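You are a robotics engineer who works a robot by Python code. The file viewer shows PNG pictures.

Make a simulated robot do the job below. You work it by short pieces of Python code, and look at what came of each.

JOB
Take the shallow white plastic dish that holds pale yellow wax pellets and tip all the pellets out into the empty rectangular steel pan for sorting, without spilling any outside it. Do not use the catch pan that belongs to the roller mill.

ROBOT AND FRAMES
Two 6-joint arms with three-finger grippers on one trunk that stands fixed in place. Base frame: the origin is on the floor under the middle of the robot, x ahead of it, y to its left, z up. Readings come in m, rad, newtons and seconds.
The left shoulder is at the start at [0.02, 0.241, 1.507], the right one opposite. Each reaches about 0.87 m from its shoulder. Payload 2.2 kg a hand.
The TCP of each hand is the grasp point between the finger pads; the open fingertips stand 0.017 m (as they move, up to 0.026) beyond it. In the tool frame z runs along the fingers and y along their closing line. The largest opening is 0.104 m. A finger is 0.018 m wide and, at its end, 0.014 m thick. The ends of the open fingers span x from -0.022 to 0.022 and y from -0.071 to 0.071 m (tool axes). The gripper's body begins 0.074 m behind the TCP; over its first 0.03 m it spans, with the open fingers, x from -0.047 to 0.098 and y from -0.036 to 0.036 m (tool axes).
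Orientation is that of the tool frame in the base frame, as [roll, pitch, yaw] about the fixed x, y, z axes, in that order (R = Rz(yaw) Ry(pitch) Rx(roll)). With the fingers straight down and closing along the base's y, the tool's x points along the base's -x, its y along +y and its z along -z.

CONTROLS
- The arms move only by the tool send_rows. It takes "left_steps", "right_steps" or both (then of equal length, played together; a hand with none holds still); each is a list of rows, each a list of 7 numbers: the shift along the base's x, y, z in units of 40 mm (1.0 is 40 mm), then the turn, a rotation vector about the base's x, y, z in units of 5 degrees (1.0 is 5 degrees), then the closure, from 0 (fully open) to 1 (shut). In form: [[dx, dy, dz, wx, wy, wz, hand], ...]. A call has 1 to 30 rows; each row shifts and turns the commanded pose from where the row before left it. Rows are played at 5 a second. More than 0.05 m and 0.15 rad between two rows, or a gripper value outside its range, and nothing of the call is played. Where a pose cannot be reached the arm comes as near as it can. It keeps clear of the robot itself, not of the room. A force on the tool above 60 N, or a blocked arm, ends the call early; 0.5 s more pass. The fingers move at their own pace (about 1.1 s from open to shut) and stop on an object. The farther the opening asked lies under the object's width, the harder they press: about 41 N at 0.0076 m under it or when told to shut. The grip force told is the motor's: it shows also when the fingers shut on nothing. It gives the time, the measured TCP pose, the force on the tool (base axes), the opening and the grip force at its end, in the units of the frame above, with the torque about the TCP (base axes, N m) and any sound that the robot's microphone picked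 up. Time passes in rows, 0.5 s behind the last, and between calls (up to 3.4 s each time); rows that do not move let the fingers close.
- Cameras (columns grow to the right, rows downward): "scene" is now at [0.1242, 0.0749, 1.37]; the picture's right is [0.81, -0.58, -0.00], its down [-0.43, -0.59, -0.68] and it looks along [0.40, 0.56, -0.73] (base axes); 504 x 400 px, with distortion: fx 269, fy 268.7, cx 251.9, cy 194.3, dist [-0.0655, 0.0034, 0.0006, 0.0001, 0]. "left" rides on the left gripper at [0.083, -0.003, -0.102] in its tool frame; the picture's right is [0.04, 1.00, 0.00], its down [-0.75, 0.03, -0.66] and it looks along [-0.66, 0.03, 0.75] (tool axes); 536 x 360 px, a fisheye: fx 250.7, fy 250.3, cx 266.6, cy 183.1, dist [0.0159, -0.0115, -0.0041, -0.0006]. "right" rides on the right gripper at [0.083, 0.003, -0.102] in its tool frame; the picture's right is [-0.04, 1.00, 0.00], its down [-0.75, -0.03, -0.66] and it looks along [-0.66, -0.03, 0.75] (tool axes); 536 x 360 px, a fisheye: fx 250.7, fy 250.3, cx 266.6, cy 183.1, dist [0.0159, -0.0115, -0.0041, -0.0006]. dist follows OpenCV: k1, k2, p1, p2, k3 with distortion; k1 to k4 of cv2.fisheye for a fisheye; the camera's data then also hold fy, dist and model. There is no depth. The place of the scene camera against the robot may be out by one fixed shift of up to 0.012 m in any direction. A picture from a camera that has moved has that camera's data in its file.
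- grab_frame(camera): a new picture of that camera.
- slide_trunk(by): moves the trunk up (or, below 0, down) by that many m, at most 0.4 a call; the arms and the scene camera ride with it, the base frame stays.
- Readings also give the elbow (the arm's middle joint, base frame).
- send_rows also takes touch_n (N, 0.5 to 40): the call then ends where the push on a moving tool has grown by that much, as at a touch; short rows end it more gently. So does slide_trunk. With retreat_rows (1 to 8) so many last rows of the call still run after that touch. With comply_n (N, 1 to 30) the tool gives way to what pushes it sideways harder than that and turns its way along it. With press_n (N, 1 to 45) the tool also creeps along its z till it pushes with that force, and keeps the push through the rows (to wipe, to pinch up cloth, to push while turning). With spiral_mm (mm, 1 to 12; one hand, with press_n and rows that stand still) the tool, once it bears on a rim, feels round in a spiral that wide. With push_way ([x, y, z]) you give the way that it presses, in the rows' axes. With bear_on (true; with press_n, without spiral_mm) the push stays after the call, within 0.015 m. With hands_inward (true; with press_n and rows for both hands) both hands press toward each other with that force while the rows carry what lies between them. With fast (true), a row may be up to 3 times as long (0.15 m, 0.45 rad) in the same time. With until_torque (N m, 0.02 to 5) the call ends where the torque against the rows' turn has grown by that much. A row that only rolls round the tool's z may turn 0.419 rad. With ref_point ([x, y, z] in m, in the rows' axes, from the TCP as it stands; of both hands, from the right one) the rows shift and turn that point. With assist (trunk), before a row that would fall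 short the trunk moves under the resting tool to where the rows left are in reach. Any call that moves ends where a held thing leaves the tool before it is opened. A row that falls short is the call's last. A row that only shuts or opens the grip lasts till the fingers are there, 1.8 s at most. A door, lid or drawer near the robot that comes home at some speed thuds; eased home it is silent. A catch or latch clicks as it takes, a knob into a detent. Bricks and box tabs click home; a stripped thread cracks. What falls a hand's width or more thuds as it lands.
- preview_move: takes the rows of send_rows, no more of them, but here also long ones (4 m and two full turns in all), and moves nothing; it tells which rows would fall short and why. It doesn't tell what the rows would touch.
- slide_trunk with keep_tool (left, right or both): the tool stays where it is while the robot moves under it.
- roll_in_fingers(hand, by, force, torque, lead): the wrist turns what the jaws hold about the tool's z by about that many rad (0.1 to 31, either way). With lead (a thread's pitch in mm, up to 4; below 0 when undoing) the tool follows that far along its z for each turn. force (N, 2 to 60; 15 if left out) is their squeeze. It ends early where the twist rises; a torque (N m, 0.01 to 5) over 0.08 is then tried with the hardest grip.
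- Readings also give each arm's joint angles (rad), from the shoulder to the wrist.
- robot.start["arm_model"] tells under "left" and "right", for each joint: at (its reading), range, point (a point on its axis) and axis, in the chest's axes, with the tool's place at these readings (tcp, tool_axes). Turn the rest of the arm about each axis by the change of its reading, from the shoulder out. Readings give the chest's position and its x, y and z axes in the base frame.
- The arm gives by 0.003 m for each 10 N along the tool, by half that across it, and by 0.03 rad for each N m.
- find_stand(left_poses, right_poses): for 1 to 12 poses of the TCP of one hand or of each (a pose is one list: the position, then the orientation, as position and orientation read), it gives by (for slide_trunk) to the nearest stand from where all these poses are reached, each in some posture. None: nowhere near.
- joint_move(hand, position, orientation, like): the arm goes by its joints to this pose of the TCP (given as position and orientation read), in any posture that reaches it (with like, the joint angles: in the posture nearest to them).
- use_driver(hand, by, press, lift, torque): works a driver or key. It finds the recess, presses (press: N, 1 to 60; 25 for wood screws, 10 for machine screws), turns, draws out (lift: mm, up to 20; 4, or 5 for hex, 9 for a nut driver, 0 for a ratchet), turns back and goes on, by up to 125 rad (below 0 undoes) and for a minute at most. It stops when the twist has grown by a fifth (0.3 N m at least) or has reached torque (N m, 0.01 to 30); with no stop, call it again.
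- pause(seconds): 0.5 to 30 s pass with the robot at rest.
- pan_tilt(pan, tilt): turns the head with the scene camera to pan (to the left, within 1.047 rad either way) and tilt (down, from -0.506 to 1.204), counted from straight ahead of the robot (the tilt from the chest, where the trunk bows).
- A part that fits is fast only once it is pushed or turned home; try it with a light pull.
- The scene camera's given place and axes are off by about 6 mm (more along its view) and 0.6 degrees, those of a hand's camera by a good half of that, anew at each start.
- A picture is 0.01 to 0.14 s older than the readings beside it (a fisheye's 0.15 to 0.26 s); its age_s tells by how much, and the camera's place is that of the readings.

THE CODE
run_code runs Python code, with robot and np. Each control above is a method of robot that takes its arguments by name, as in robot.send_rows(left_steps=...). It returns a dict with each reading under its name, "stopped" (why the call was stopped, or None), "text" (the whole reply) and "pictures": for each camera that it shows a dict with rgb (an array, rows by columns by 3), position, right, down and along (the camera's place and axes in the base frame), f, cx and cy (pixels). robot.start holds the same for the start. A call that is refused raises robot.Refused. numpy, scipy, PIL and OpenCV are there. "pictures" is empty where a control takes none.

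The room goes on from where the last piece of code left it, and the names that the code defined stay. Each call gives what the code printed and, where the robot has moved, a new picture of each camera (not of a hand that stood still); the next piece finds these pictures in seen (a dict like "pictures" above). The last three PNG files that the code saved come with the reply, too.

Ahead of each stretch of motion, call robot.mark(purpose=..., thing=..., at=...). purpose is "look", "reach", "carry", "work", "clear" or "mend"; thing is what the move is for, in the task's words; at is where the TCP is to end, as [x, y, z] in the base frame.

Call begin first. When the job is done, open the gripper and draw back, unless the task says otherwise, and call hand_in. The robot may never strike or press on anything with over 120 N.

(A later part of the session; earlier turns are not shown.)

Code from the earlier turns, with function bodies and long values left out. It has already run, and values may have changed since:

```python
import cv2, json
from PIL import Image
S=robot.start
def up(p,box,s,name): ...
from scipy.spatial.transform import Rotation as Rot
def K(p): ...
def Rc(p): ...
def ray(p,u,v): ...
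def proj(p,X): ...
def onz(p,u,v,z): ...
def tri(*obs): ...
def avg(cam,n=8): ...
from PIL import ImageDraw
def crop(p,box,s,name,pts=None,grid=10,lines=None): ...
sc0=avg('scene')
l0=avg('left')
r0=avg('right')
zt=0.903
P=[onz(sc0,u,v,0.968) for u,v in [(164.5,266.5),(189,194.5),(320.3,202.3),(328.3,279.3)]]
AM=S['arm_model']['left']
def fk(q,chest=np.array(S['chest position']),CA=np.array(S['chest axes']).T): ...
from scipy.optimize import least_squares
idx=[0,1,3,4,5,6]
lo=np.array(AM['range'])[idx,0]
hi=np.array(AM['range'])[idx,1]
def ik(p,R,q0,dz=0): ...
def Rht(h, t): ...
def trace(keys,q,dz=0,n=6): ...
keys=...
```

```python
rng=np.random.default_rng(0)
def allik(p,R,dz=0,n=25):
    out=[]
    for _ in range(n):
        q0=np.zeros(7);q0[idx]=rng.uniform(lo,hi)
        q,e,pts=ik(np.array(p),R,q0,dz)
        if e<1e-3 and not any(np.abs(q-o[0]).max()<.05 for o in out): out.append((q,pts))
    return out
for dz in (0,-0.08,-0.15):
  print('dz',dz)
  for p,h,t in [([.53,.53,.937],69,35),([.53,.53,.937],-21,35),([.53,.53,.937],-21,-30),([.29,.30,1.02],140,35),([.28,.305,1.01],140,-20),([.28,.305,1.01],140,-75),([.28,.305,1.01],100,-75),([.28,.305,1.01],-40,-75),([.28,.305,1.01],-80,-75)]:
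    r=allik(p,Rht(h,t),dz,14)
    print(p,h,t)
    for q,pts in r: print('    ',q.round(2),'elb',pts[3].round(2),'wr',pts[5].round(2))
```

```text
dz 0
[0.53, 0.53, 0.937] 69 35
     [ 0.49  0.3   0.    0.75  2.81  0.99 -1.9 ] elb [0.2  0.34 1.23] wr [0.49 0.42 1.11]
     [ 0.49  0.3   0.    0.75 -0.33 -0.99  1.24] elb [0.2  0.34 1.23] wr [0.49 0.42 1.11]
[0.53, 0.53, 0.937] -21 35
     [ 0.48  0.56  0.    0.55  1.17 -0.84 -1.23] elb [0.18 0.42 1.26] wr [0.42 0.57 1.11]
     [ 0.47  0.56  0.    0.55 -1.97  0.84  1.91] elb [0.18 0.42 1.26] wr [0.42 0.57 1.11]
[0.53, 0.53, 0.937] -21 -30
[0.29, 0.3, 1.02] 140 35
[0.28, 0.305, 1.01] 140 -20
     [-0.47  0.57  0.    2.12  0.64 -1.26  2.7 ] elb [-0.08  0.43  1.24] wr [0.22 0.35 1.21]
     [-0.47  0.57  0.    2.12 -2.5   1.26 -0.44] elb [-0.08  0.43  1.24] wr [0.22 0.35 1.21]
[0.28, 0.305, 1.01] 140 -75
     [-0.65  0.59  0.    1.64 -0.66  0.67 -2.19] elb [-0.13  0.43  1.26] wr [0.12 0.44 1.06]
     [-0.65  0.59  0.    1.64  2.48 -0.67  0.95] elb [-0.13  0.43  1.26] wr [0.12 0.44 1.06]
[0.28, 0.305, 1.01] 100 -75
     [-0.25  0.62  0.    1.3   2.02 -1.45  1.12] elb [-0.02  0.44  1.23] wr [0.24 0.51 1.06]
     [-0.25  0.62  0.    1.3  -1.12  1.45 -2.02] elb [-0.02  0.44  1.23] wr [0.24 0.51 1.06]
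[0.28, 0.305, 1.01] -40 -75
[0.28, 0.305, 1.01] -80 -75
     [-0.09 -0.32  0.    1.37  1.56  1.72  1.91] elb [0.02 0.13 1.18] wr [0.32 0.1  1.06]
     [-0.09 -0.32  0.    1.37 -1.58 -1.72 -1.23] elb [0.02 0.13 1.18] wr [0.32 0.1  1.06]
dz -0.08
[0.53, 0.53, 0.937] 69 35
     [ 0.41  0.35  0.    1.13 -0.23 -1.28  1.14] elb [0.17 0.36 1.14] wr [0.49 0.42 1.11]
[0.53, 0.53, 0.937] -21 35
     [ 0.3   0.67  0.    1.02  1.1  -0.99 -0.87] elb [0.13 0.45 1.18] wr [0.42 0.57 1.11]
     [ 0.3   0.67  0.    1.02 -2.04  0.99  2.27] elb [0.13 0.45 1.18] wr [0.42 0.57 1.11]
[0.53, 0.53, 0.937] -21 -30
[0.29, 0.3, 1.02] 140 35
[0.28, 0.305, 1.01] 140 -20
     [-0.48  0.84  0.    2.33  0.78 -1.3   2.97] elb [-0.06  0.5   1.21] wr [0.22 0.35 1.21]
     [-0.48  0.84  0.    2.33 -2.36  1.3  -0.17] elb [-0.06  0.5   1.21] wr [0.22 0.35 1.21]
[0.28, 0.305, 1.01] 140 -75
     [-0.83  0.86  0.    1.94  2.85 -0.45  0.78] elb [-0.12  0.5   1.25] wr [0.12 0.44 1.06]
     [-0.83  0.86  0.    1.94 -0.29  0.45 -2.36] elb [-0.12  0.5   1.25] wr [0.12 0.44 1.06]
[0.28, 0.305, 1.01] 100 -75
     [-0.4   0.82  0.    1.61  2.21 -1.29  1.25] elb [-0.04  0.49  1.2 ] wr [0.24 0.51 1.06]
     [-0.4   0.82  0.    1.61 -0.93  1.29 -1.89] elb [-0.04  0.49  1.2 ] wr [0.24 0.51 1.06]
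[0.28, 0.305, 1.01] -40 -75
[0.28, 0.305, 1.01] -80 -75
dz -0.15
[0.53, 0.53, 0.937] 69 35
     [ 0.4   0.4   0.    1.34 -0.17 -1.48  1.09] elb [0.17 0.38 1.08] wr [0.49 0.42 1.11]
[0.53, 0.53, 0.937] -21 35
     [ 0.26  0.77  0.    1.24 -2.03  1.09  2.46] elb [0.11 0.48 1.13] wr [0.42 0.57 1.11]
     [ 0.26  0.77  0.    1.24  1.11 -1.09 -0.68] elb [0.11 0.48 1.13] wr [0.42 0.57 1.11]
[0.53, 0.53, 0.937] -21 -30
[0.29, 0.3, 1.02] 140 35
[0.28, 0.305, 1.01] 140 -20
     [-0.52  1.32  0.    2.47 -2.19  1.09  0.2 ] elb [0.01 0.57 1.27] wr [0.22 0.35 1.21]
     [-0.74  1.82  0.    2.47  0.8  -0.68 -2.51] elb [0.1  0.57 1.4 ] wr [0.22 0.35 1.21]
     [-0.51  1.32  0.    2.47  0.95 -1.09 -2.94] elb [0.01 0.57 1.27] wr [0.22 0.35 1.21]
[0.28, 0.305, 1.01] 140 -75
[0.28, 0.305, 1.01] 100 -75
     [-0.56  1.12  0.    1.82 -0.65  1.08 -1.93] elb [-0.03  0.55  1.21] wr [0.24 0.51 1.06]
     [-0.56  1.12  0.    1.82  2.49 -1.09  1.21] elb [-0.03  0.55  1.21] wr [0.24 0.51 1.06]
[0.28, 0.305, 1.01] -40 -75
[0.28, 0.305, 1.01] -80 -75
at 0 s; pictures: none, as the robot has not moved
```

```python
q=np.array([0.49,0.3,0,0.75,-0.33,-0.99,1.24])
for H in (85,100,115,125):
    print('H',H)
    d=np.array([np.cos(np.radians(H)),np.sin(np.radians(H)),0])
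    c=np.array([.283,.308,0])
    keys=[([.53,.53,1.0],69,35),(c-d*.06+[0,0,1.03],H,35),(c-d*.0+[0,0,1.01],H,-80)]
    trace(keys,q,0,6)
```

```text
H 85
[0.488 0.483 1.005] 72 35 [ 0.26  0.29  0.    1.34 -0.29 -1.38  1.23] 0.0 elb [0.13 0.34 1.2 ]
[0.446 0.436 1.01 ] 74 35 [ 0.13  0.2   0.    1.55 -0.38 -1.51  1.28] 0.0 elb [0.09 0.31 1.18]
[0.404 0.389 1.015] 77 35 [ 0.03  0.09  0.    1.71 -0.51 -1.59  1.3 ] 0.0 elb [0.06 0.27 1.17]
[0.362 0.342 1.02 ] 80 35 [-0.08 -0.07  0.    1.84 -0.67 -1.62  1.3 ] 0.0 elb [0.02 0.22 1.16]
[0.32  0.295 1.025] 82 35 [-0.19 -0.26  0.    1.94 -0.85 -1.58  1.29] 0.0 elb [-0.01  0.15  1.18]
[0.278 0.248 1.03 ] 85 35 [-0.28 -0.4   0.    2.   -0.93 -1.55  1.29] 0.0183 elb [-0.04  0.11  1.2 ]

[0.279 0.258 1.027] 85 16 [-0.26 -0.2   0.    2.12 -0.48 -1.78  1.31] 0.0 elb [-0.04  0.17  1.17]
[0.28  0.268 1.023] 85 -3 [-0.24  0.19  0.    2.11  0.25 -1.86  1.6 ] 0.0 elb [-0.03  0.31  1.17]
[0.28  0.278 1.02 ] 85 -22 [-0.26  0.5   0.    1.98  0.88 -1.63  1.71] 0.0 elb [-0.03  0.41  1.21]
[0.281 0.288 1.017] 85 -42 [-0.25  0.64  0.    1.76  1.35 -1.48  1.52] 0.0 elb [-0.02  0.45  1.23]
[0.282 0.298 1.013] 85 -61 [-0.17  0.62  0.    1.44  1.68 -1.58  1.25] 0.0 elb [0.   0.44 1.23]
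[0.283 0.308 1.01 ] 85 -80 [-0.01  0.54  0.    1.02  1.84 -1.83  1.02] 0.0 elb [0.05 0.42 1.21]

H 100
[0.491 0.483 1.005] 74 35 [ 0.28  0.28  0.    1.31 -0.31 -1.4   1.27] 0.0 elb [0.14 0.34 1.2 ]
[0.451 0.436 1.01 ] 79 35 [ 0.18  0.19  0.    1.49 -0.41 -1.54  1.35] 0.0 elb [0.11 0.31 1.18]
[0.412 0.389 1.015] 84 35 [ 0.09  0.08  0.    1.63 -0.53 -1.65  1.41] 0.0 elb [0.08 0.27 1.17]
[0.372 0.343 1.02 ] 90 35 [ 0.01 -0.07  0.    1.75 -0.68 -1.71  1.45] 0.0 elb [0.05 0.22 1.17]
[0.333 0.296 1.025] 95 35 [-0.07 -0.23  0.    1.83 -0.85 -1.73  1.49] 0.0 elb [0.03 0.16 1.17]
[0.293 0.249 1.03 ] 100 35 [-0.16 -0.4   0.    1.88 -1.01 -1.72  1.54] 0.0045 elb [0.   0.11 1.19]

[0.292 0.259 1.027] 100 16 [-0.18 -0.18  0.    2.04 -0.47 -1.87  1.58] 0.0 elb [-0.01  0.18  1.17]
[0.29  0.269 1.023] 100 -3 [-0.22  0.19  0.    2.09  0.25 -1.85  1.86] 0.0 elb [-0.02  0.31  1.17]
[0.288 0.278 1.02 ] 100 -22 [-0.3   0.52  0.    2.02  0.86 -1.51  1.97] 0.0 elb [-0.04  0.41  1.21]
[0.286 0.288 1.017] 100 -42 [-0.36  0.69  0.    1.83  1.38 -1.23  1.72] 0.0 elb [-0.05  0.46  1.25]
[0.285 0.298 1.013] 100 -61 [-0.33  0.68  0.    1.55  1.81 -1.27  1.34] 0.0 elb [-0.04  0.46  1.25]
[0.283 0.308 1.01 ] 100 -80 [-0.2   0.59  0.    1.19  2.06 -1.54  1.06] 0.0 elb [-0.01  0.43  1.22]

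H 115
[0.493 0.484 1.005] 77 35 [ 0.31  0.27  0.    1.28 -0.33 -1.41  1.3 ] 0.0 elb [0.15 0.33 1.2 ]
[0.456 0.438 1.01 ] 84 35 [ 0.23  0.18  0.    1.43 -0.43 -1.57  1.42] 0.0 elb [0.13 0.3  1.19]
[0.419 0.392 1.015] 92 35 [ 0.16  0.08  0.    1.55 -0.54 -1.71  1.52] 0.0 elb [0.11 0.27 1.17]
[0.382 0.346 1.02 ] 100 35 [ 0.1  -0.05  0.    1.64 -0.67 -1.81  1.61] 0.0 elb [0.09 0.23 1.17]
[0.345 0.3   1.025] 107 35 [ 0.04 -0.18  0.    1.71 -0.8  -1.88  1.69] 0.0 elb [0.06 0.18 1.17]
[0.308 0.254 1.03 ] 115 35 [-0.02 -0.32  0.    1.77 -0.93 -1.92  1.79] 0.0 elb [0.04 0.13 1.18]

[0.304 0.263 1.027] 115 16 [-0.1  -0.13  0.    1.97 -0.41 -1.96  1.86] 0.0 elb [0.02 0.2  1.17]
[0.3   0.272 1.023] 115 -3 [-0.2   0.19  0.    2.07  0.25 -1.84  2.12] 0.0 elb [-0.02  0.31  1.17]
[0.296 0.281 1.02 ] 115 -22 [-0.34  0.53  0.    2.05  0.81 -1.4   2.23] 0.0 elb [-0.05  0.41  1.22]
[0.291 0.29  1.017] 115 -42 [-0.47  0.72  0.    1.91  1.33 -0.98  1.96] 0.0 elb [-0.07  0.47  1.26]
[0.287 0.299 1.013] 115 -61 [-0.48  0.72  0.    1.67  1.91 -0.95  1.41] 0.0 elb [-0.07  0.47  1.26]
[0.283 0.308 1.01 ] 115 -80 [-0.38  0.61  0.    1.34  2.25 -1.24  1.04] 0.0 elb [-0.06  0.44  1.24]

H 125
[0.495 0.485 1.005] 78 35 [ 0.32  0.27  0.    1.25 -0.34 -1.42  1.33] 0.0 elb [0.15 0.33 1.2 ]
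[0.459 0.44  1.01 ] 88 35 [ 0.26  0.18  0.    1.39 -0.44 -1.59  1.47] 0.0 elb [0.14 0.3  1.19]
[0.424 0.394 1.015] 97 35 [ 0.21  0.08  0.    1.49 -0.54 -1.74  1.59] 0.0 elb [0.12 0.27 1.18]
[0.388 0.349 1.02 ] 106 35 [ 0.16 -0.02  0.    1.57 -0.64 -1.86  1.71] 0.0 elb [0.1  0.23 1.17]
[0.353 0.304 1.025] 116 35 [ 0.11 -0.13  0.    1.64 -0.73 -1.97  1.84] 0.0 elb [0.09 0.2  1.17]
[0.317 0.259 1.03 ] 125 35 [ 0.04 -0.26  0.    1.7  -0.84 -2.01  1.96] 0.006 elb [0.06 0.15 1.18]

[0.312 0.267 1.027] 125 16 [-0.05 -0.09  0.    1.93 -0.35 -2.01  2.05] 0.0019 elb [0.03 0.21 1.16]
[0.306 0.275 1.023] 125 -3 [-0.18  0.2   0.    2.06  0.25 -1.83  2.29] 0.0 elb [-0.01  0.31  1.17]
[0.3   0.283 1.02 ] 125 -22 [-0.37  0.52  0.    2.07  0.75 -1.35  2.41] 0.0 elb [-0.06  0.41  1.22]
[0.294 0.292 1.017] 125 -42 [-0.53  0.72  0.    1.96  1.23 -0.85  2.15] 0.0 elb [-0.08  0.47  1.27]
[0.289 0.3   1.013] 125 -61 [-0.57  0.72  0.    1.74  1.94 -0.74  1.46] 0.0 elb [-0.09  0.47  1.27]
[0.283 0.308 1.01 ] 125 -80 [-0.48  0.61  0.    1.44  2.37 -1.05  0.99] 0.0 elb [-0.08  0.44  1.24]
at 0 s; pictures: none, as the robot has not moved
```

```python
# rim outline points (outer edge)
def c2p(box,s,L): return [(box[0]+x/s-.5,box[1]+y/s-.5) for x,y in L]
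rim_s=c2p((250,120),18,[(163,305),(185,272),(250,250),(330,238),(430,222),(520,208),(610,197),(680,232),(722,280),(775,360),(826,440),(828,485),(785,515),(630,545),(400,575),(305,578),(270,520),(225,430),(190,360)])
rim_l=c2p((250,88),15,[(420,168),(490,182),(580,215),(680,265),(770,297),(850,340),(882,400),(850,485),(800,570),(745,665),(700,745),(620,800),(490,762),(390,718),(290,680),(200,645),(178,600),(203,490),(250,390),(297,300),(350,200)])
def sdf(P,c,a,w,r):
    R=np.array([[np.cos(a),np.sin(a)],[-np.sin(a),np.cos(a)]]); q=np.abs((P-c)@R.T)-(w/2-r)
    return np.linalg.norm(np.maximum(q,0),axis=1)+np.minimum(q.max(1),0)-r
def fitrim(p,pts,z):
    P=np.array([onz(p,u,v,z)[:2] for u,v in pts])
    r=least_squares(lambda x:sdf(P,x[:2],x[2],x[3:5],x[5]),[*P.mean(0),1.2,.085,.085,.01]).x
    return r[:2],np.degrees(r[2]).round(1),r[3:]
for z in (.92,.925,.93,.935):
    print(z,fitrim(sc0,rim_s,z),fitrim(l0,rim_l,z))
Rg=Rht(69,32); pg=np.array([.527,.533,.937]); pre=pg-0.10*Rg[:,2]
q1,e,_=ik(pre,Rg,q); print(pre,q1,e)
q0=np.array(S['left_joint angles'])
for s in np.linspace(0,1,11):
    p,R,pts=fk(q0+(q1-q0)*s); print(p.round(3),R[:,2].round(2),R[:,0].round(2),pts[3].round(2))
```

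```text
0.92 (array([0.5497, 0.5451]), np.float64(69.6), array([0.0889, 0.089 , 0.013 ])) (array([0.5339, 0.5355]), np.float64(68.6), array([0.0899, 0.0898, 0.0158]))
0.925 (array([0.545 , 0.5398]), np.float64(69.6), array([0.0879, 0.0881, 0.0129])) (array([0.5314, 0.5351]), np.float64(68.6), array([0.089 , 0.0889, 0.0156]))
0.93 (array([0.5402, 0.5346]), np.float64(69.6), array([0.0869, 0.0871, 0.0127])) (array([0.5289, 0.5346]), np.float64(68.6), array([0.0881, 0.0881, 0.0155]))
0.935 (array([0.5355, 0.5294]), np.float64(69.6), array([0.0859, 0.0861, 0.0126])) (array([0.5264, 0.5341]), np.float64(68.6), array([0.0873, 0.0872, 0.0153]))
[0.508  0.4835 1.0218] [ 0.3184  0.3083  0.      1.3199 -0.2132 -1.4103  1.1502] 1.3467593244320045e-11
[0.359 0.488 1.336] [-0.  0. -1.] [-1.  0.  0.] [0.06 0.57 1.59]
[0.386 0.523 1.314] [ 0.11  0.04 -0.99] [-0.99 -0.12 -0.12] [0.05 0.58 1.54]
[0.409 0.553 1.289] [ 0.2   0.09 -0.97] [-0.94 -0.25 -0.22] [0.05 0.58 1.49]
[0.427 0.579 1.259] [ 0.27  0.15 -0.95] [-0.87 -0.38 -0.3 ] [0.05 0.58 1.44]
[0.443 0.597 1.225] [ 0.3   0.21 -0.93] [-0.79 -0.49 -0.37] [0.06 0.56 1.39]
[0.455 0.606 1.188] [ 0.32  0.26 -0.91] [-0.69 -0.59 -0.41] [0.07 0.54 1.34]
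[0.466 0.604 1.149] [ 0.31  0.32 -0.9 ] [-0.6  -0.67 -0.44] [0.09 0.51 1.3 ]
[0.476 0.59  1.11 ] [ 0.28  0.37 -0.89] [-0.5  -0.73 -0.46] [0.1  0.48 1.27]
[0.486 0.566 1.075] [ 0.25  0.41 -0.87] [-0.42 -0.77 -0.48] [0.12 0.44 1.24]
[0.496 0.53  1.045] [ 0.22  0.46 -0.86] [-0.35 -0.79 -0.5 ] [0.13 0.39 1.22]
[0.508 0.484 1.022] [ 0.19  0.49 -0.85] [-0.3  -0.79 -0.53] [0.15 0.35 1.21]
at 0 s; pictures: none, as the robot has not moved
```

```python
def rpy(R): return Rot.from_matrix(R).as_euler('xyz').tolist()
Rg=Rht(69,35); pg=np.array([.530,.532,.938]); pre=pg-0.09*Rg[:,2]
q1,e,_=ik(pre,Rg,q); print(pre,q1,e)
robot.mark(purpose='reach',thing='shallow white plastic dish with wax pellets',at=pg.tolist())
r=robot.joint_move(hand='left',position=pre.tolist(),orientation=rpy(Rg),like=q1.tolist())
print(r['text'])
```

```text
[0.5115 0.4838 1.0117] [ 0.3179  0.2811  0.      1.2787 -0.2918 -1.3511  1.1773] 1.1192878605531952e-12
clock: 3.3
left_position: [0.5123, 0.4838, 1.0112]
left_orientation: [-3.141, 0.613, -1.936]
left_ft_force: [-1.0, -0.1, -0.1]
left_torque: [0.03, -0.01, 0.02]
left_width: 0.1039
left_gripper_force: 0.1
left_joint angles: [0.319, 0.281, 0.0, 1.278, -0.295, -1.353, 1.18]
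left_elbow: [0.1533, 0.3346, 1.2042]
right_position: [0.5161, -0.2398, 1.1177]
right_orientation: [3.141, 0.0, 3.141]
right_ft_force: [0.0, 0.1, -0.2]
right_torque: [0.0, -0.01, 0.05]
right_width: 0.1041
right_gripper_force: 0.0
right_joint angles: [0.515, 0.0, 0.0, 1.492, -0.002, -2.007, 0.0]
right_elbow: [0.2147, -0.238, 1.2237]
trunk travel left (down, up): [-0.699, 0.043]
chest position: [0.0007, 0.0006, 1.5068]
chest axes: [[1.0, 0.0, -0.0008], [0.0, 1.0, -0.0001], [0.0008, 0.0001, 1.0]]
head pan, tilt: [0.946, 0.817]
at 3 s; pictures: scene, left
```

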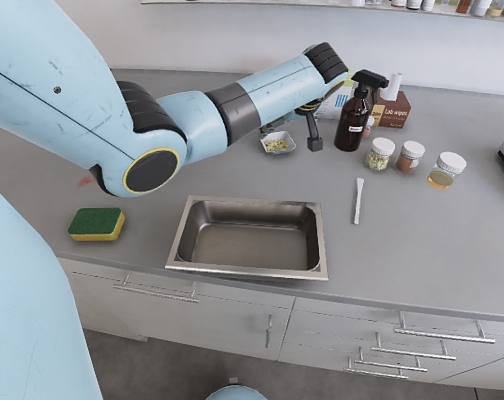

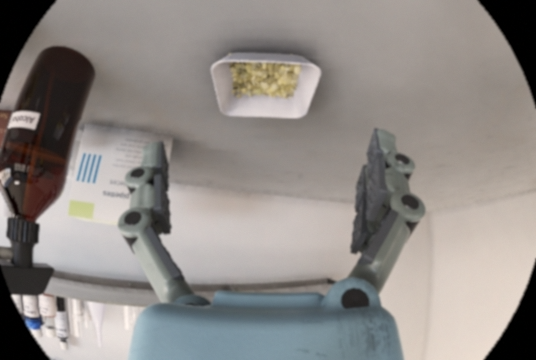

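```python
l1=avg('left'); sc1=avg('scene')
print({k:v for k,v in l1.items() if k!='rgb'})
crop(l1,(200,40,335,130),10,'a.png'); crop(sc1,(230,30,400,170),7,'b.png')
```

```text
{'position': array([0.4702, 0.3638, 1.0457]), 'right': array([-0.9453,  0.3256, -0.0223]), 'down': array([0.058 , 0.2347, 0.9703]), 'along': array([ 0.3211,  0.9159, -0.2408]), 'f': 250.7, 'cx': 266.6, 'cy': 183.1, 'fy': 250.3, 'dist': array([ 0.0159, -0.0115, -0.0041, -0.0006]), 'model': 'fisheye', 'age_s': 0.204}
at 3 s; pictures: a.png, b.png
```

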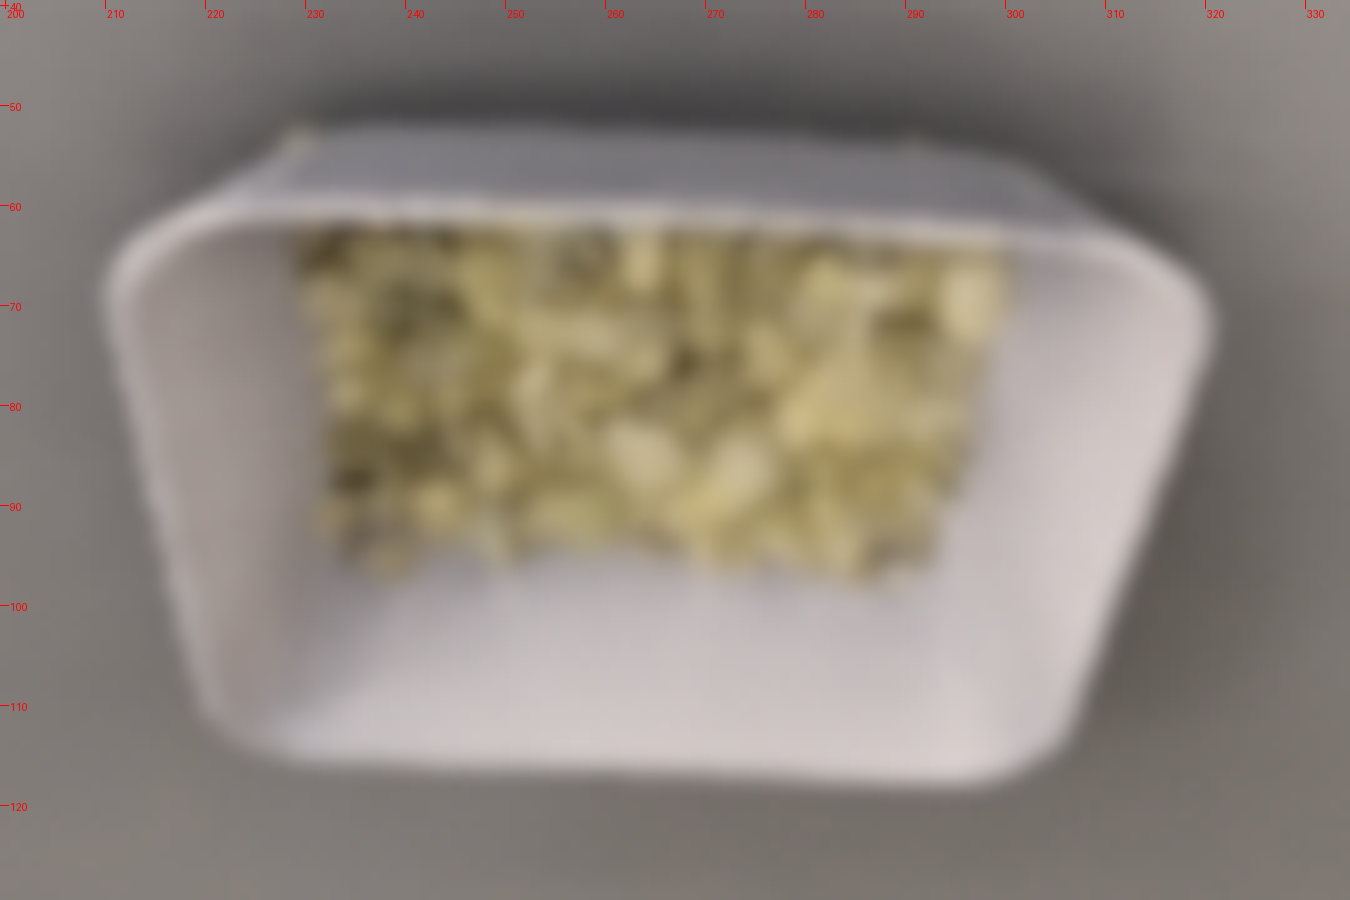

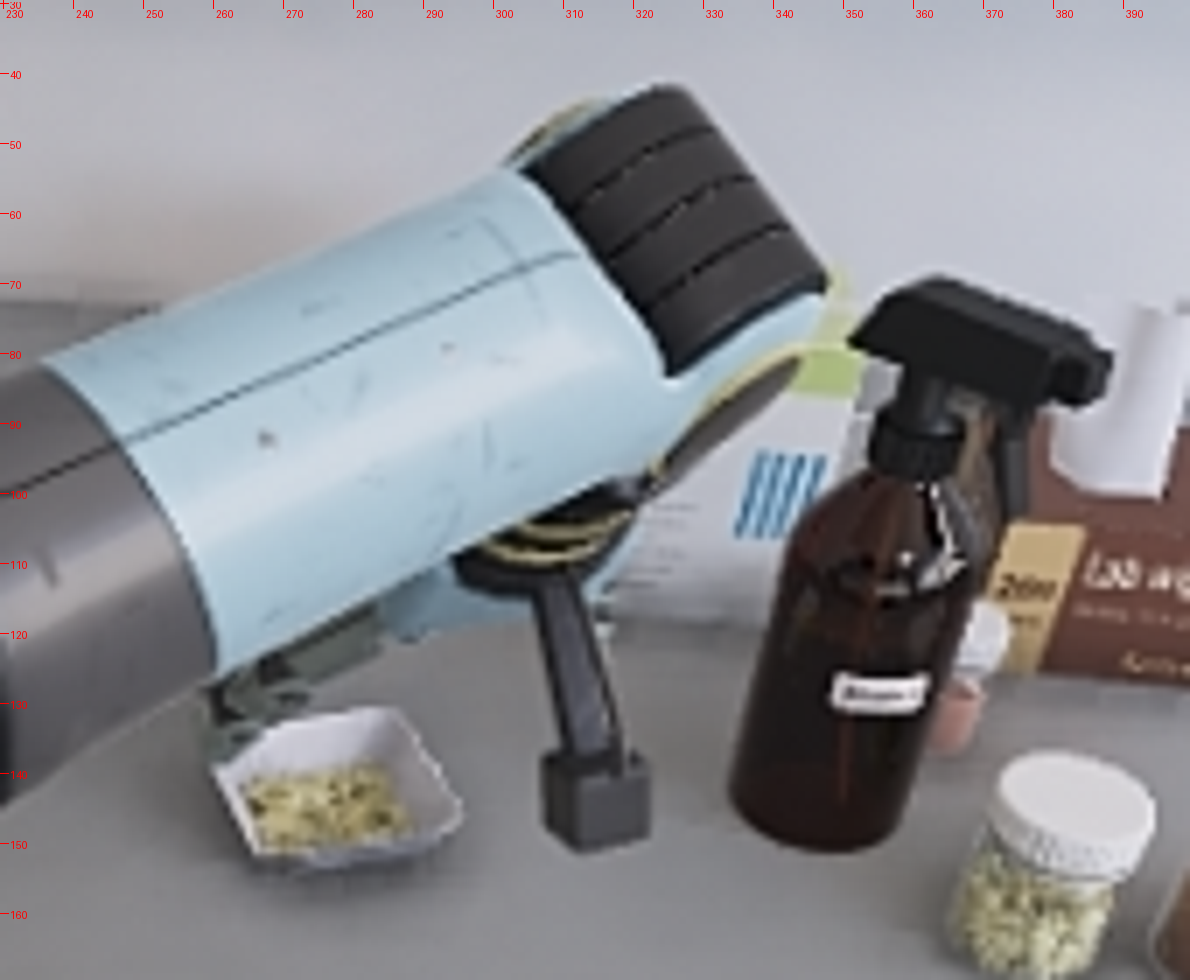

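```python
rim_1=c2p((200,40),10,[(103,290),(118,250),(160,222),(260,200),(400,197),(550,200),(700,205),(850,213),(1000,223),(1110,230),(1175,260),(1212,310),(1200,380),(1165,480),(1125,590),(1090,690),(1060,750),(1000,783),(900,785),(750,779),(600,774),(450,770),(320,767),(245,748),(200,710),(175,610),(150,510),(125,400)])
for z in (.92,.925,.928,.93,.935):
    print(z,fitrim(l1,rim_1,z),fitrim(l0,rim_l,z))
foot=c2p((200,40),10,[(350,124),(500,123),(650,128),(800,135),(950,146),(285,140),(1030,168)])
d=np.array([np.cos(np.radians(69)),np.sin(np.radians(69))]); n=np.array([-d[1],d[0]])
c=fitrim(l1,rim_1,.927)[0]
for z in (.895,.9,.905):
    print(z,[((onz(l1,u,v,z)[:2]-c)@np.array([d,n]).T).round(4) for u,v in foot])
# fingers in the hand picture
def pose(r): return np.array(r['left_position']),Rot.from_euler('xyz',r['left_orientation']).as_matrix()
p,R=pose(r)
T=[[.009,-.052,.017],[-.009,-.052,.017],[.022,.052,.017],[.004,.052,.017],[-.004,.052,.017],[-.022,.052,.017],[0,0,0]]
crop(l1,(110,110,440,300),4,'a.png',pts=proj(l1,[p+R@np.array(t) for t in T]),grid=20)
```

```text
0.92 (array([0.5344, 0.5352]), np.float64(69.0), array([0.0872, 0.0858, 0.0129])) (array([0.5339, 0.5355]), np.float64(68.6), array([0.0899, 0.0898, 0.0158]))
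0.925 (array([0.5319, 0.5284]), np.float64(69.0), array([0.0837, 0.0823, 0.0124])) (array([0.5314, 0.5351]), np.float64(68.6), array([0.089 , 0.0889, 0.0156]))
0.928 (array([0.5303, 0.5243]), np.float64(69.0), array([0.0817, 0.0803, 0.0121])) (array([0.5299, 0.5348]), np.float64(68.6), array([0.0885, 0.0884, 0.0156]))
0.93 (array([0.5293, 0.5215]), np.float64(69.0), array([0.0803, 0.0789, 0.0118])) (array([0.5289, 0.5346]), np.float64(68.6), array([0.0881, 0.0881, 0.0155]))
0.935 (array([0.5267, 0.5147]), np.float64(69.0), array([0.0768, 0.0755, 0.0113])) (array([0.5264, 0.5341]), np.float64(68.6), array([0.0873, 0.0872, 0.0153]))
0.895 [array([-0.0152, -0.026 ]), array([-0.0155, -0.0134]), array([-0.0154, -0.001 ]), array([-0.0154,  0.0114]), array([-0.0152,  0.024 ]), array([-0.0133, -0.0316]), array([-0.0132,  0.0311])]
0.9 [array([-0.0205, -0.0251]), array([-0.0207, -0.013 ]), array([-0.0206, -0.001 ]), array([-0.0206,  0.011 ]), array([-0.0204,  0.0232]), array([-0.0186, -0.0306]), array([-0.0185,  0.03  ])]
0.905 [array([-0.0257, -0.0243]), array([-0.0259, -0.0126]), array([-0.0258, -0.001 ]), array([-0.0258,  0.0106]), array([-0.0256,  0.0223]), array([-0.0239, -0.0296]), array([-0.0238,  0.0289])]
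at 3 s; pictures: a.png
```

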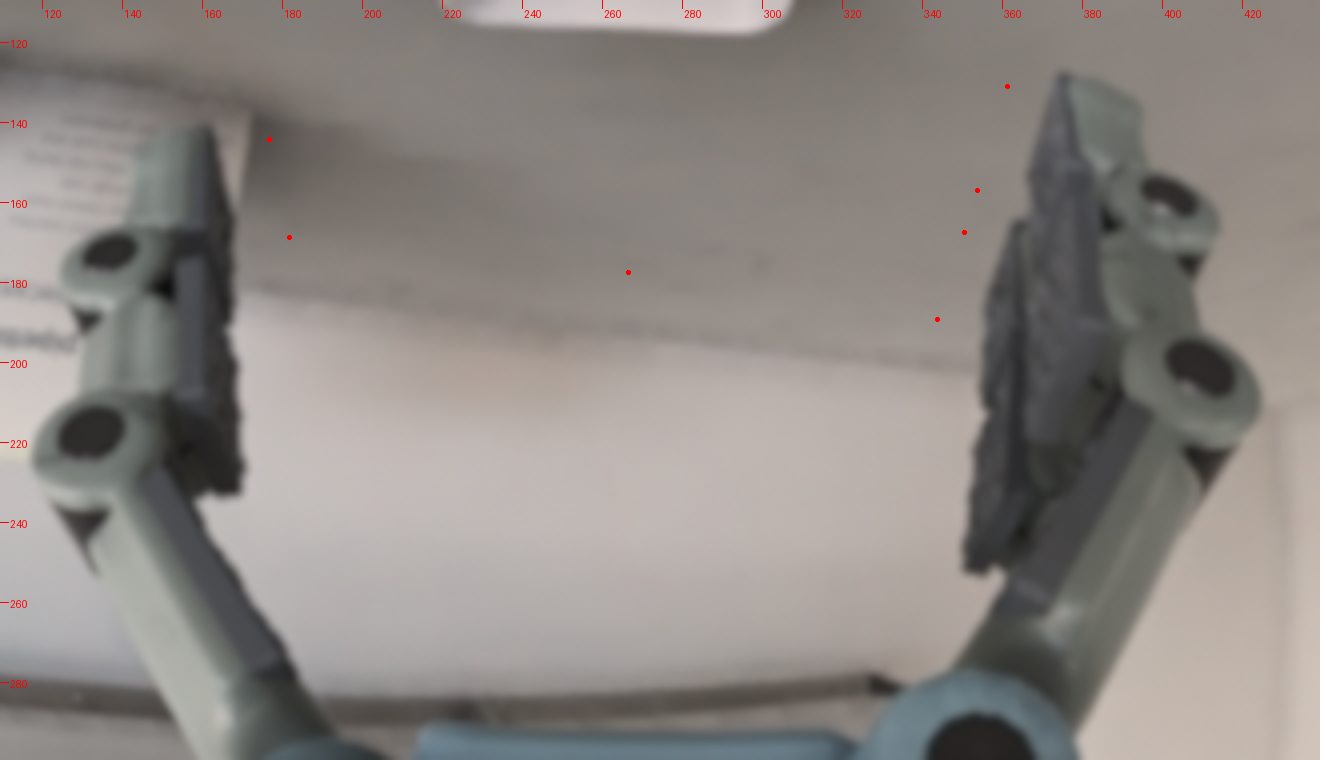

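```python
def onx(pic,p,R,u,v,x):
    o,dd=ray(pic,u,v); o=R.T@(o-p); dd=R.T@dd; return o+dd*(x-o[0])/dd[0]
for uv in [(374.5,127.5),(379,152),(384,190),(386,208),(394,135),(403,162),(409,201),(355,298)]: print(uv,onx(l1,p,R,*uv,.022))
for uv in [(162,141),(161.5,167),(160,175),(160,208),(146,144),(136.5,172.5),(132,218.5)]: print(uv,onx(l1,p,R,*uv,.009))
for uv in [(167.5,165),(167.5,188),(169,200),(170,231)]: print(uv,onx(l1,p,R,*uv,-.009))
for uv in [(367,153),(366,180),(366,215)]: print(uv,onx(l1,p,R,*uv,.004))
for uv in [(355,186),(354,210),(350,250)]: print(uv,onx(l1,p,R,*uv,-.022))
crop(l1,(335,115,435,275),7,'a.png',grid=10);crop(l1,(105,125,205,275),7,'b.png',grid=10)
```

```text
(374.5, 127.5) [0.022  0.0628 0.0232]
(379, 152) [ 0.022   0.0551 -0.0036]
(384, 190) [ 0.022   0.0467 -0.0319]
(386, 208) [ 0.022   0.0438 -0.042 ]
(394, 135) [0.022  0.0732 0.0163]
(403, 162) [ 0.022   0.0661 -0.0109]
(409, 201) [ 0.022   0.0564 -0.0382]
(355, 298) [ 0.022   0.0229 -0.0762]
(162, 141) [ 0.009  -0.0629  0.0209]
(161.5, 167) [ 0.009  -0.0543 -0.0046]
(160, 175) [ 0.009  -0.0529 -0.011 ]
(160, 208) [ 0.009  -0.0457 -0.0329]
(146, 144) [ 0.009  -0.0724  0.0177]
(136.5, 172.5) [ 0.009  -0.067  -0.0094]
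(132, 218.5) [ 0.009  -0.0567 -0.0399]
(167.5, 165) [-0.009  -0.0629  0.0208]
(167.5, 188) [-0.009  -0.0561 -0.0008]
(169, 200) [-0.009  -0.0524 -0.0103]
(170, 231) [-0.009  -0.046  -0.0311]
(367, 153) [0.004  0.0627 0.0226]
(366, 180) [ 0.004   0.0531 -0.0041]
(366, 215) [ 0.004   0.0453 -0.0292]
(355, 186) [-0.022   0.061   0.0207]
(354, 210) [-0.022   0.0542 -0.0017]
(350, 250) [-0.022   0.0447 -0.0308]
at 3 s; pictures: a.png, b.png
```

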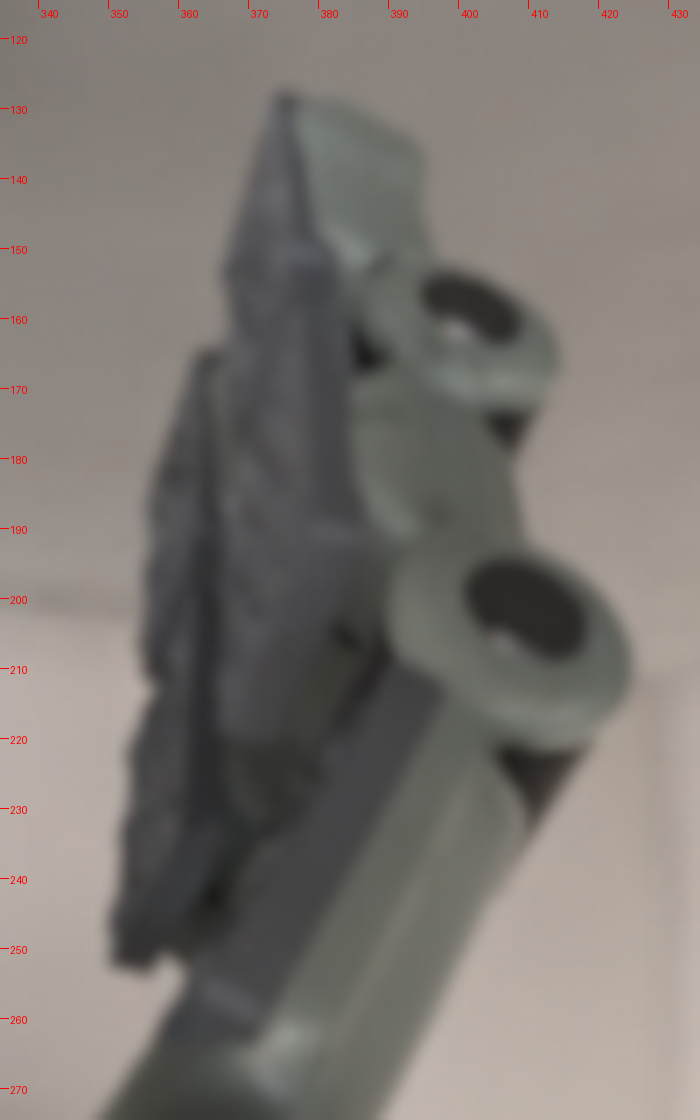

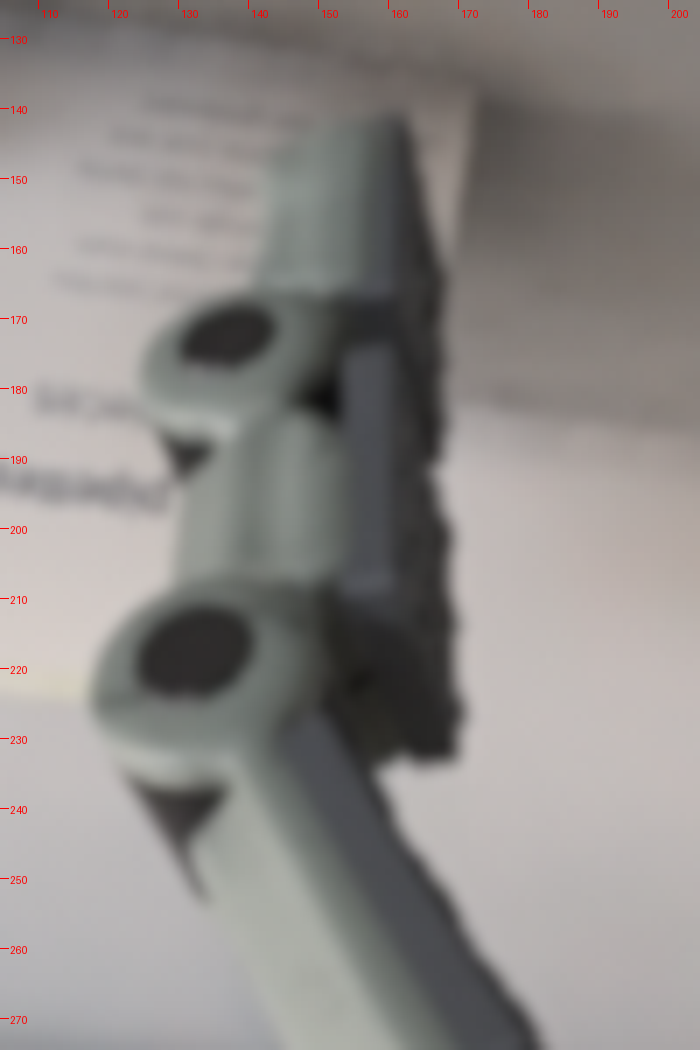

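```python
cur=[pre.copy(),Rg.copy()]
def mkrows(poses,start=None):
    p,R=start or cur; rows=[]
    for p1,R1,g in poses:
        rows.append([*((np.array(p1)-p)/.04),*(Rot.from_matrix(R1@R.T).as_rotvec()/np.radians(5)),g]); p,R=np.array(p1),R1
    return [[float(x) for x in r] for r in rows]
def go(poses,**kw):
    r=robot.send_rows(left_steps=mkrows(poses),**kw)
    if r['stopped']: cur[:]=pose(r)
    else: cur[:]=[np.array(poses[-1][0]),poses[-1][1]]
    print('\n'.join(l for l in r['text'].split('\n') if not l.startswith(('right_','head','chest axes'))))
    return r
def ease(n): 
    s=np.arange(1,n+1)/n; return s*s*(3-2*s)
def hd(h): return np.array([np.cos(np.radians(h)),np.sin(np.radians(h)),0])
dc=np.array([.534,.535,0]); pg=dc-.006*hd(69)+[0,0,.934]; Rg=Rht(69,25)
mid=pg-.022*Rg[:,2]
app=[(pre+(mid-pre)*s,Rht(69,35-10*s),0) for s in ease(7)]
pc=np.array([.283,.308,0])
H=125
test=app+[(pg,Rg,0),(pg+[0,0,.1],Rg,0),(pc-hd(139)*.06+[0,0,1.03],Rht(H,25),0)]+[(pc-hd(139)*(.06-.07*s)+[0,0,1.02-.012*s],Rht(H,25-110*s),0) for s in np.linspace(0,1,12)[1:]]
print(robot.preview_move(left_steps=mkrows(test))['text'])
```

```text
left hand would fall short: row 10, 11 (row 10: joint 5 at its end (1 is at the shoulder); short by 0.035 m and 0.105 rad; another posture of the arm reaches the last pose; with assist the robot looks for a place from which the rows are in reach)
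at 3 s; pictures: scene
```

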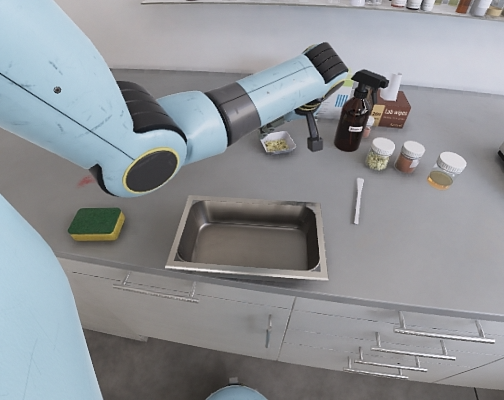

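```python
for H0,H1,back in [(90,110,.04),(100,115,.04),(105,120,.04),(110,125,.04),(110,110,.03),(115,115,.03),(120,120,.03)]:
    seq=[(pc-hd(H0+(H1-H0)*s)*(back-(back+.01)*s)+[0,0,1.015-.008*s],Rht(H0+(H1-H0)*s,25-110*s),0) for s in np.linspace(0,1,12)]
    test=app+[(pg,Rg,0),(pg+[0,0,.1],Rg,0)]+seq
    print(H0,H1,back,robot.preview_move(left_steps=mkrows(test))['text'])
    q=q1.copy();Q=[]
    for p_,R_,g in seq:
        q,e,_=ik(p_,R_,q);Q.append(q)
    print(np.min(Q,0).round(2),np.max(Q,0).round(2))
```

```text
90 110 0.04 left hand would fall short: row 10, 11 (row 10: the arm would meet the robot's body; short by 0.034 m and 0.035 rad; another posture of the arm reaches the last pose; with assist the robot looks for a place from which the rows are in reach)
[-0.4  -0.27  0.    1.16 -0.71 -1.86  0.98] [-0.22  0.72  0.    2.08  2.24 -1.13  1.92]
100 115 0.04 left hand would fall short: row 10, 11 (row 10: the arm would meet the robot's body; short by 0.03 m and 0.052 rad; another posture of the arm reaches the last pose; with assist the robot looks for a place from which the rows are in reach)
[-0.46 -0.25  0.    1.22 -0.69 -1.87  0.96] [-0.18  0.74  0.    2.06  2.31 -1.    2.06]
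105 120 0.04 left hand would fall short: row 10 (row 10: the arm would meet the robot's body; short by 0.024 m and 0.035 rad; another posture of the arm reaches the last pose; with assist the robot looks for a place from which the rows are in reach)
[-0.51 -0.23  0.    1.27 -0.68 -1.89  0.93] [-0.15  0.75  0.    2.06  2.38 -0.89  2.14]
110 125 0.04 left hand would fall short: row 10 (row 10: the arm would meet the robot's body; short by 0.018 m and 0.035 rad; another posture of the arm reaches the last pose; with assist the robot looks for a place from which the rows are in reach)
[-0.55 -0.21  0.    1.32 -0.65 -1.92  0.9 ] [-0.11  0.75  0.    2.06  2.45 -0.79  2.23]
110 110 0.03 left hand would fall short: row 10 (row 10: the arm would meet the robot's body; short by 0.006 m and 0.017 rad; another posture of the arm reaches the last pose; with assist the robot looks for a place from which the rows are in reach)
[-0.46 -0.18  0.    1.16 -0.62 -1.92  0.98] [-0.12  0.75  0.    2.06  2.24 -1.01  2.14]
115 115 0.03 every row is in reach
[-0.5  -0.16  0.    1.22 -0.59 -1.94  0.96] [-0.09  0.76  0.    2.06  2.31 -0.91  2.23]
120 120 0.03 every row is in reach
[-0.55 -0.13  0.    1.27 -0.56 -1.98  0.93] [-0.07  0.77  0.    2.06  2.38 -0.81  2.32]
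at 3 s; pictures: scene
```

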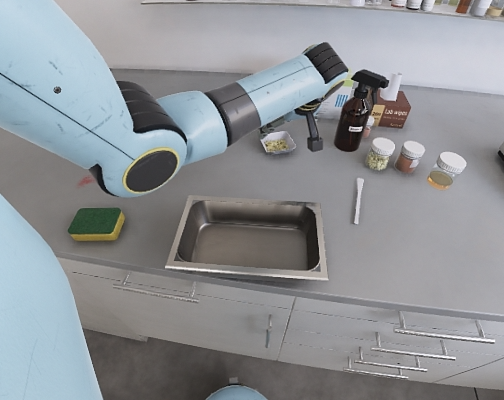

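```python
robot.mark(purpose='reach',thing='shallow white plastic dish with wax pellets',at=pg.tolist())
r=go(app)
l2=avg('left')
crop(l2,(110,70,440,260),4,'a.png',grid=20)
```

```text
clock: 5.1
left_position: [0.5287, 0.5213, 0.9539]
left_orientation: [-3.14, 0.441, -1.936]
left_ft_force: [-0.6, -0.1, -0.4]
left_torque: [0.01, 0.0, -0.02]
left_width: 0.1039
left_gripper_force: 0.0
left_joint angles: [0.503, 0.344, 0.0, 0.829, -0.089, -1.136, 1.098]
left_elbow: [0.2007, 0.3569, 1.2388]
left joints allow a turn about the tool's z of: [4.014, -1.92]
trunk travel left (down, up): [-0.699, 0.043]
chest position: [0.0006, 0.0005, 1.5068]
at 5 s; pictures: scene, left, a.png
```

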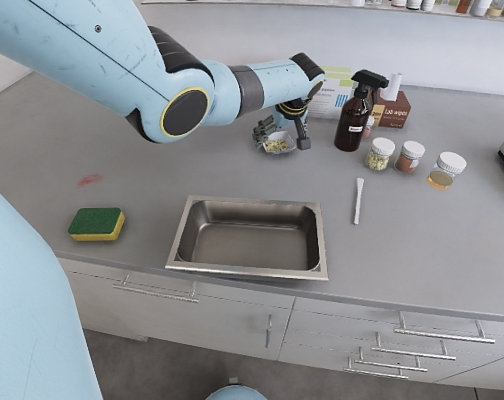

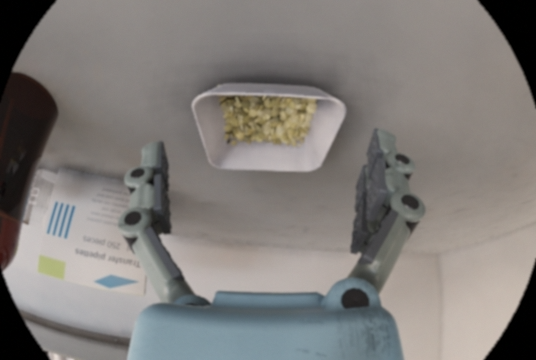

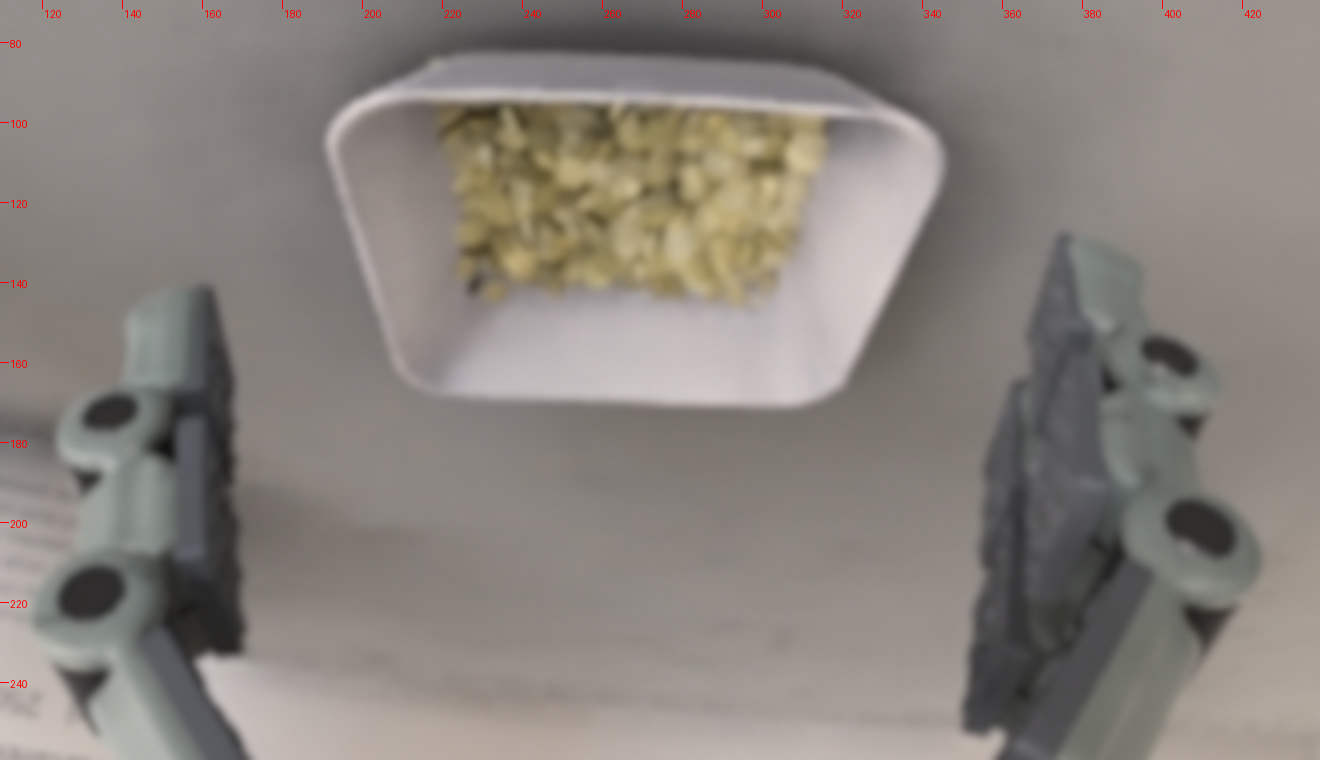

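```python
rim_2=c2p((110,70),4,[(325,142),(335,119),(365,100),(430,88),(520,87),(620,89),(720,95),(820,104),(900,114),(932,133),(946,165),(930,215),(905,268),(878,325),(850,378),(825,399),(790,408),(700,406),(600,403),(510,399),(440,396),(405,383),(390,350),(370,290),(350,225),(335,180)])
foot2=c2p((110,70),4,[(480,53),(560,52),(640,54),(720,59),(780,63),(435,60),(830,72)])
for z in (.918,.92,.922,.925):
    print(z,fitrim(l2,rim_2,z),fitrim(l1,rim_1,z))
def pert(pic,dx,dw):
    q=dict(pic);R0=Rc(pic);R1=R0@Rot.from_rotvec(dw).as_matrix()
    q['position']=pic['position']+R0@dx;q['right'],q['down'],q['along']=R1.T;return q
def res(x):
    c,a,w,rr,z,zt_,wf,b=x[:2],x[2],x[3],x[4],x[5],x[6],x[7],x[8];dx,dw=x[9:12],x[12:15];out=[]
    for pic,pts,zz,ww in [(l0,rim_l,z,w),(l1,rim_1,z,w),(l2,rim_2,z,w),(l1,foot,zt_,wf),(l2,foot2,zt_,wf)]:
        q=pert(pic,dx,dw)
        F=lambda du,dv: sdf(np.array([onz(q,u+du,v+dv,zz)[:2] for u,v in pts]),c,a,np.array([ww,ww]),rr*(1 if ww==w else .75))
        f0=F(0,0);g=np.hypot(F(.1,0)-f0,F(0,.1)-f0)/.1
        out.append((f0/g-b)/.7)
    return np.r_[np.concatenate(out),dx/.0025,dw/np.radians(.3),(b-.5)/.5]
x0=np.r_[.534,.535,1.2,.087,.012,.921,.9,.063,.5,np.zeros(6)]
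f=least_squares(res,x0,x_scale=np.r_[[.001]*2,.01,[.001]*5,.3,[.001]*3,[.003]*3],diff_step=None)
print(f.x,np.degrees(f.x[2]),np.sqrt(np.mean(f.fun**2)));print(np.sqrt(np.diag(np.linalg.inv(f.jac.T@f.jac))))
p,R=pose(r);l2c=pert(l2,f.x[9:12],f.x[12:15])
print(onx(l2c,p,R,374.5,127.5,.022),onx(l2c,p,R,394,135,.022),onx(l2c,p,R,162,141,.009),onx(l2c,p,R,146,144,.009))
```

```text
0.918 (array([0.5336, 0.5374]), np.float64(68.7), array([0.0879, 0.0871, 0.0137])) (array([0.5354, 0.5379]), np.float64(69.0), array([0.0886, 0.0871, 0.0131]))
0.92 (array([0.5326, 0.5345]), np.float64(68.7), array([0.086 , 0.0852, 0.0134])) (array([0.5344, 0.5352]), np.float64(69.0), array([0.0872, 0.0858, 0.0129]))
0.922 (array([0.5316, 0.5317]), np.float64(68.7), array([0.084 , 0.0833, 0.0131])) (array([0.5334, 0.5325]), np.float64(69.0), array([0.0858, 0.0844, 0.0127]))
0.925 (array([0.53  , 0.5275]), np.float64(68.7), array([0.0811, 0.0804, 0.0126])) (array([0.5319, 0.5284]), np.float64(69.0), array([0.0837, 0.0823, 0.0124]))
[ 0.535   0.5397  1.1997  0.0877  0.0137  0.9195  0.9027  0.0693  0.4172
 -0.0022  0.0037 -0.0001  0.0049  0.0086  0.009 ] 68.73750282613346 0.6176842427386031
[0.0012 0.0021 0.0068 0.0014 0.0007 0.0021 0.0024 0.0016 0.2893 0.0017
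 0.0014 0.0013 0.0027 0.0037 0.0033]
[0.022  0.0614 0.0179] [0.022  0.0713 0.0109] [ 0.009  -0.0611  0.0177] [ 0.009  -0.0705  0.0147]
at 5 s; pictures: none, as the robot has not moved
```

```python
crop(l0,(215,150,345,255),9,'a.png',grid=10);crop(l1,(0,35,190,235),6,'b.png',grid=10);crop(l2,(0,60,190,260),6,'c.png',grid=10)
```

```text
at 5 s; pictures: a.png, b.png, c.png
```

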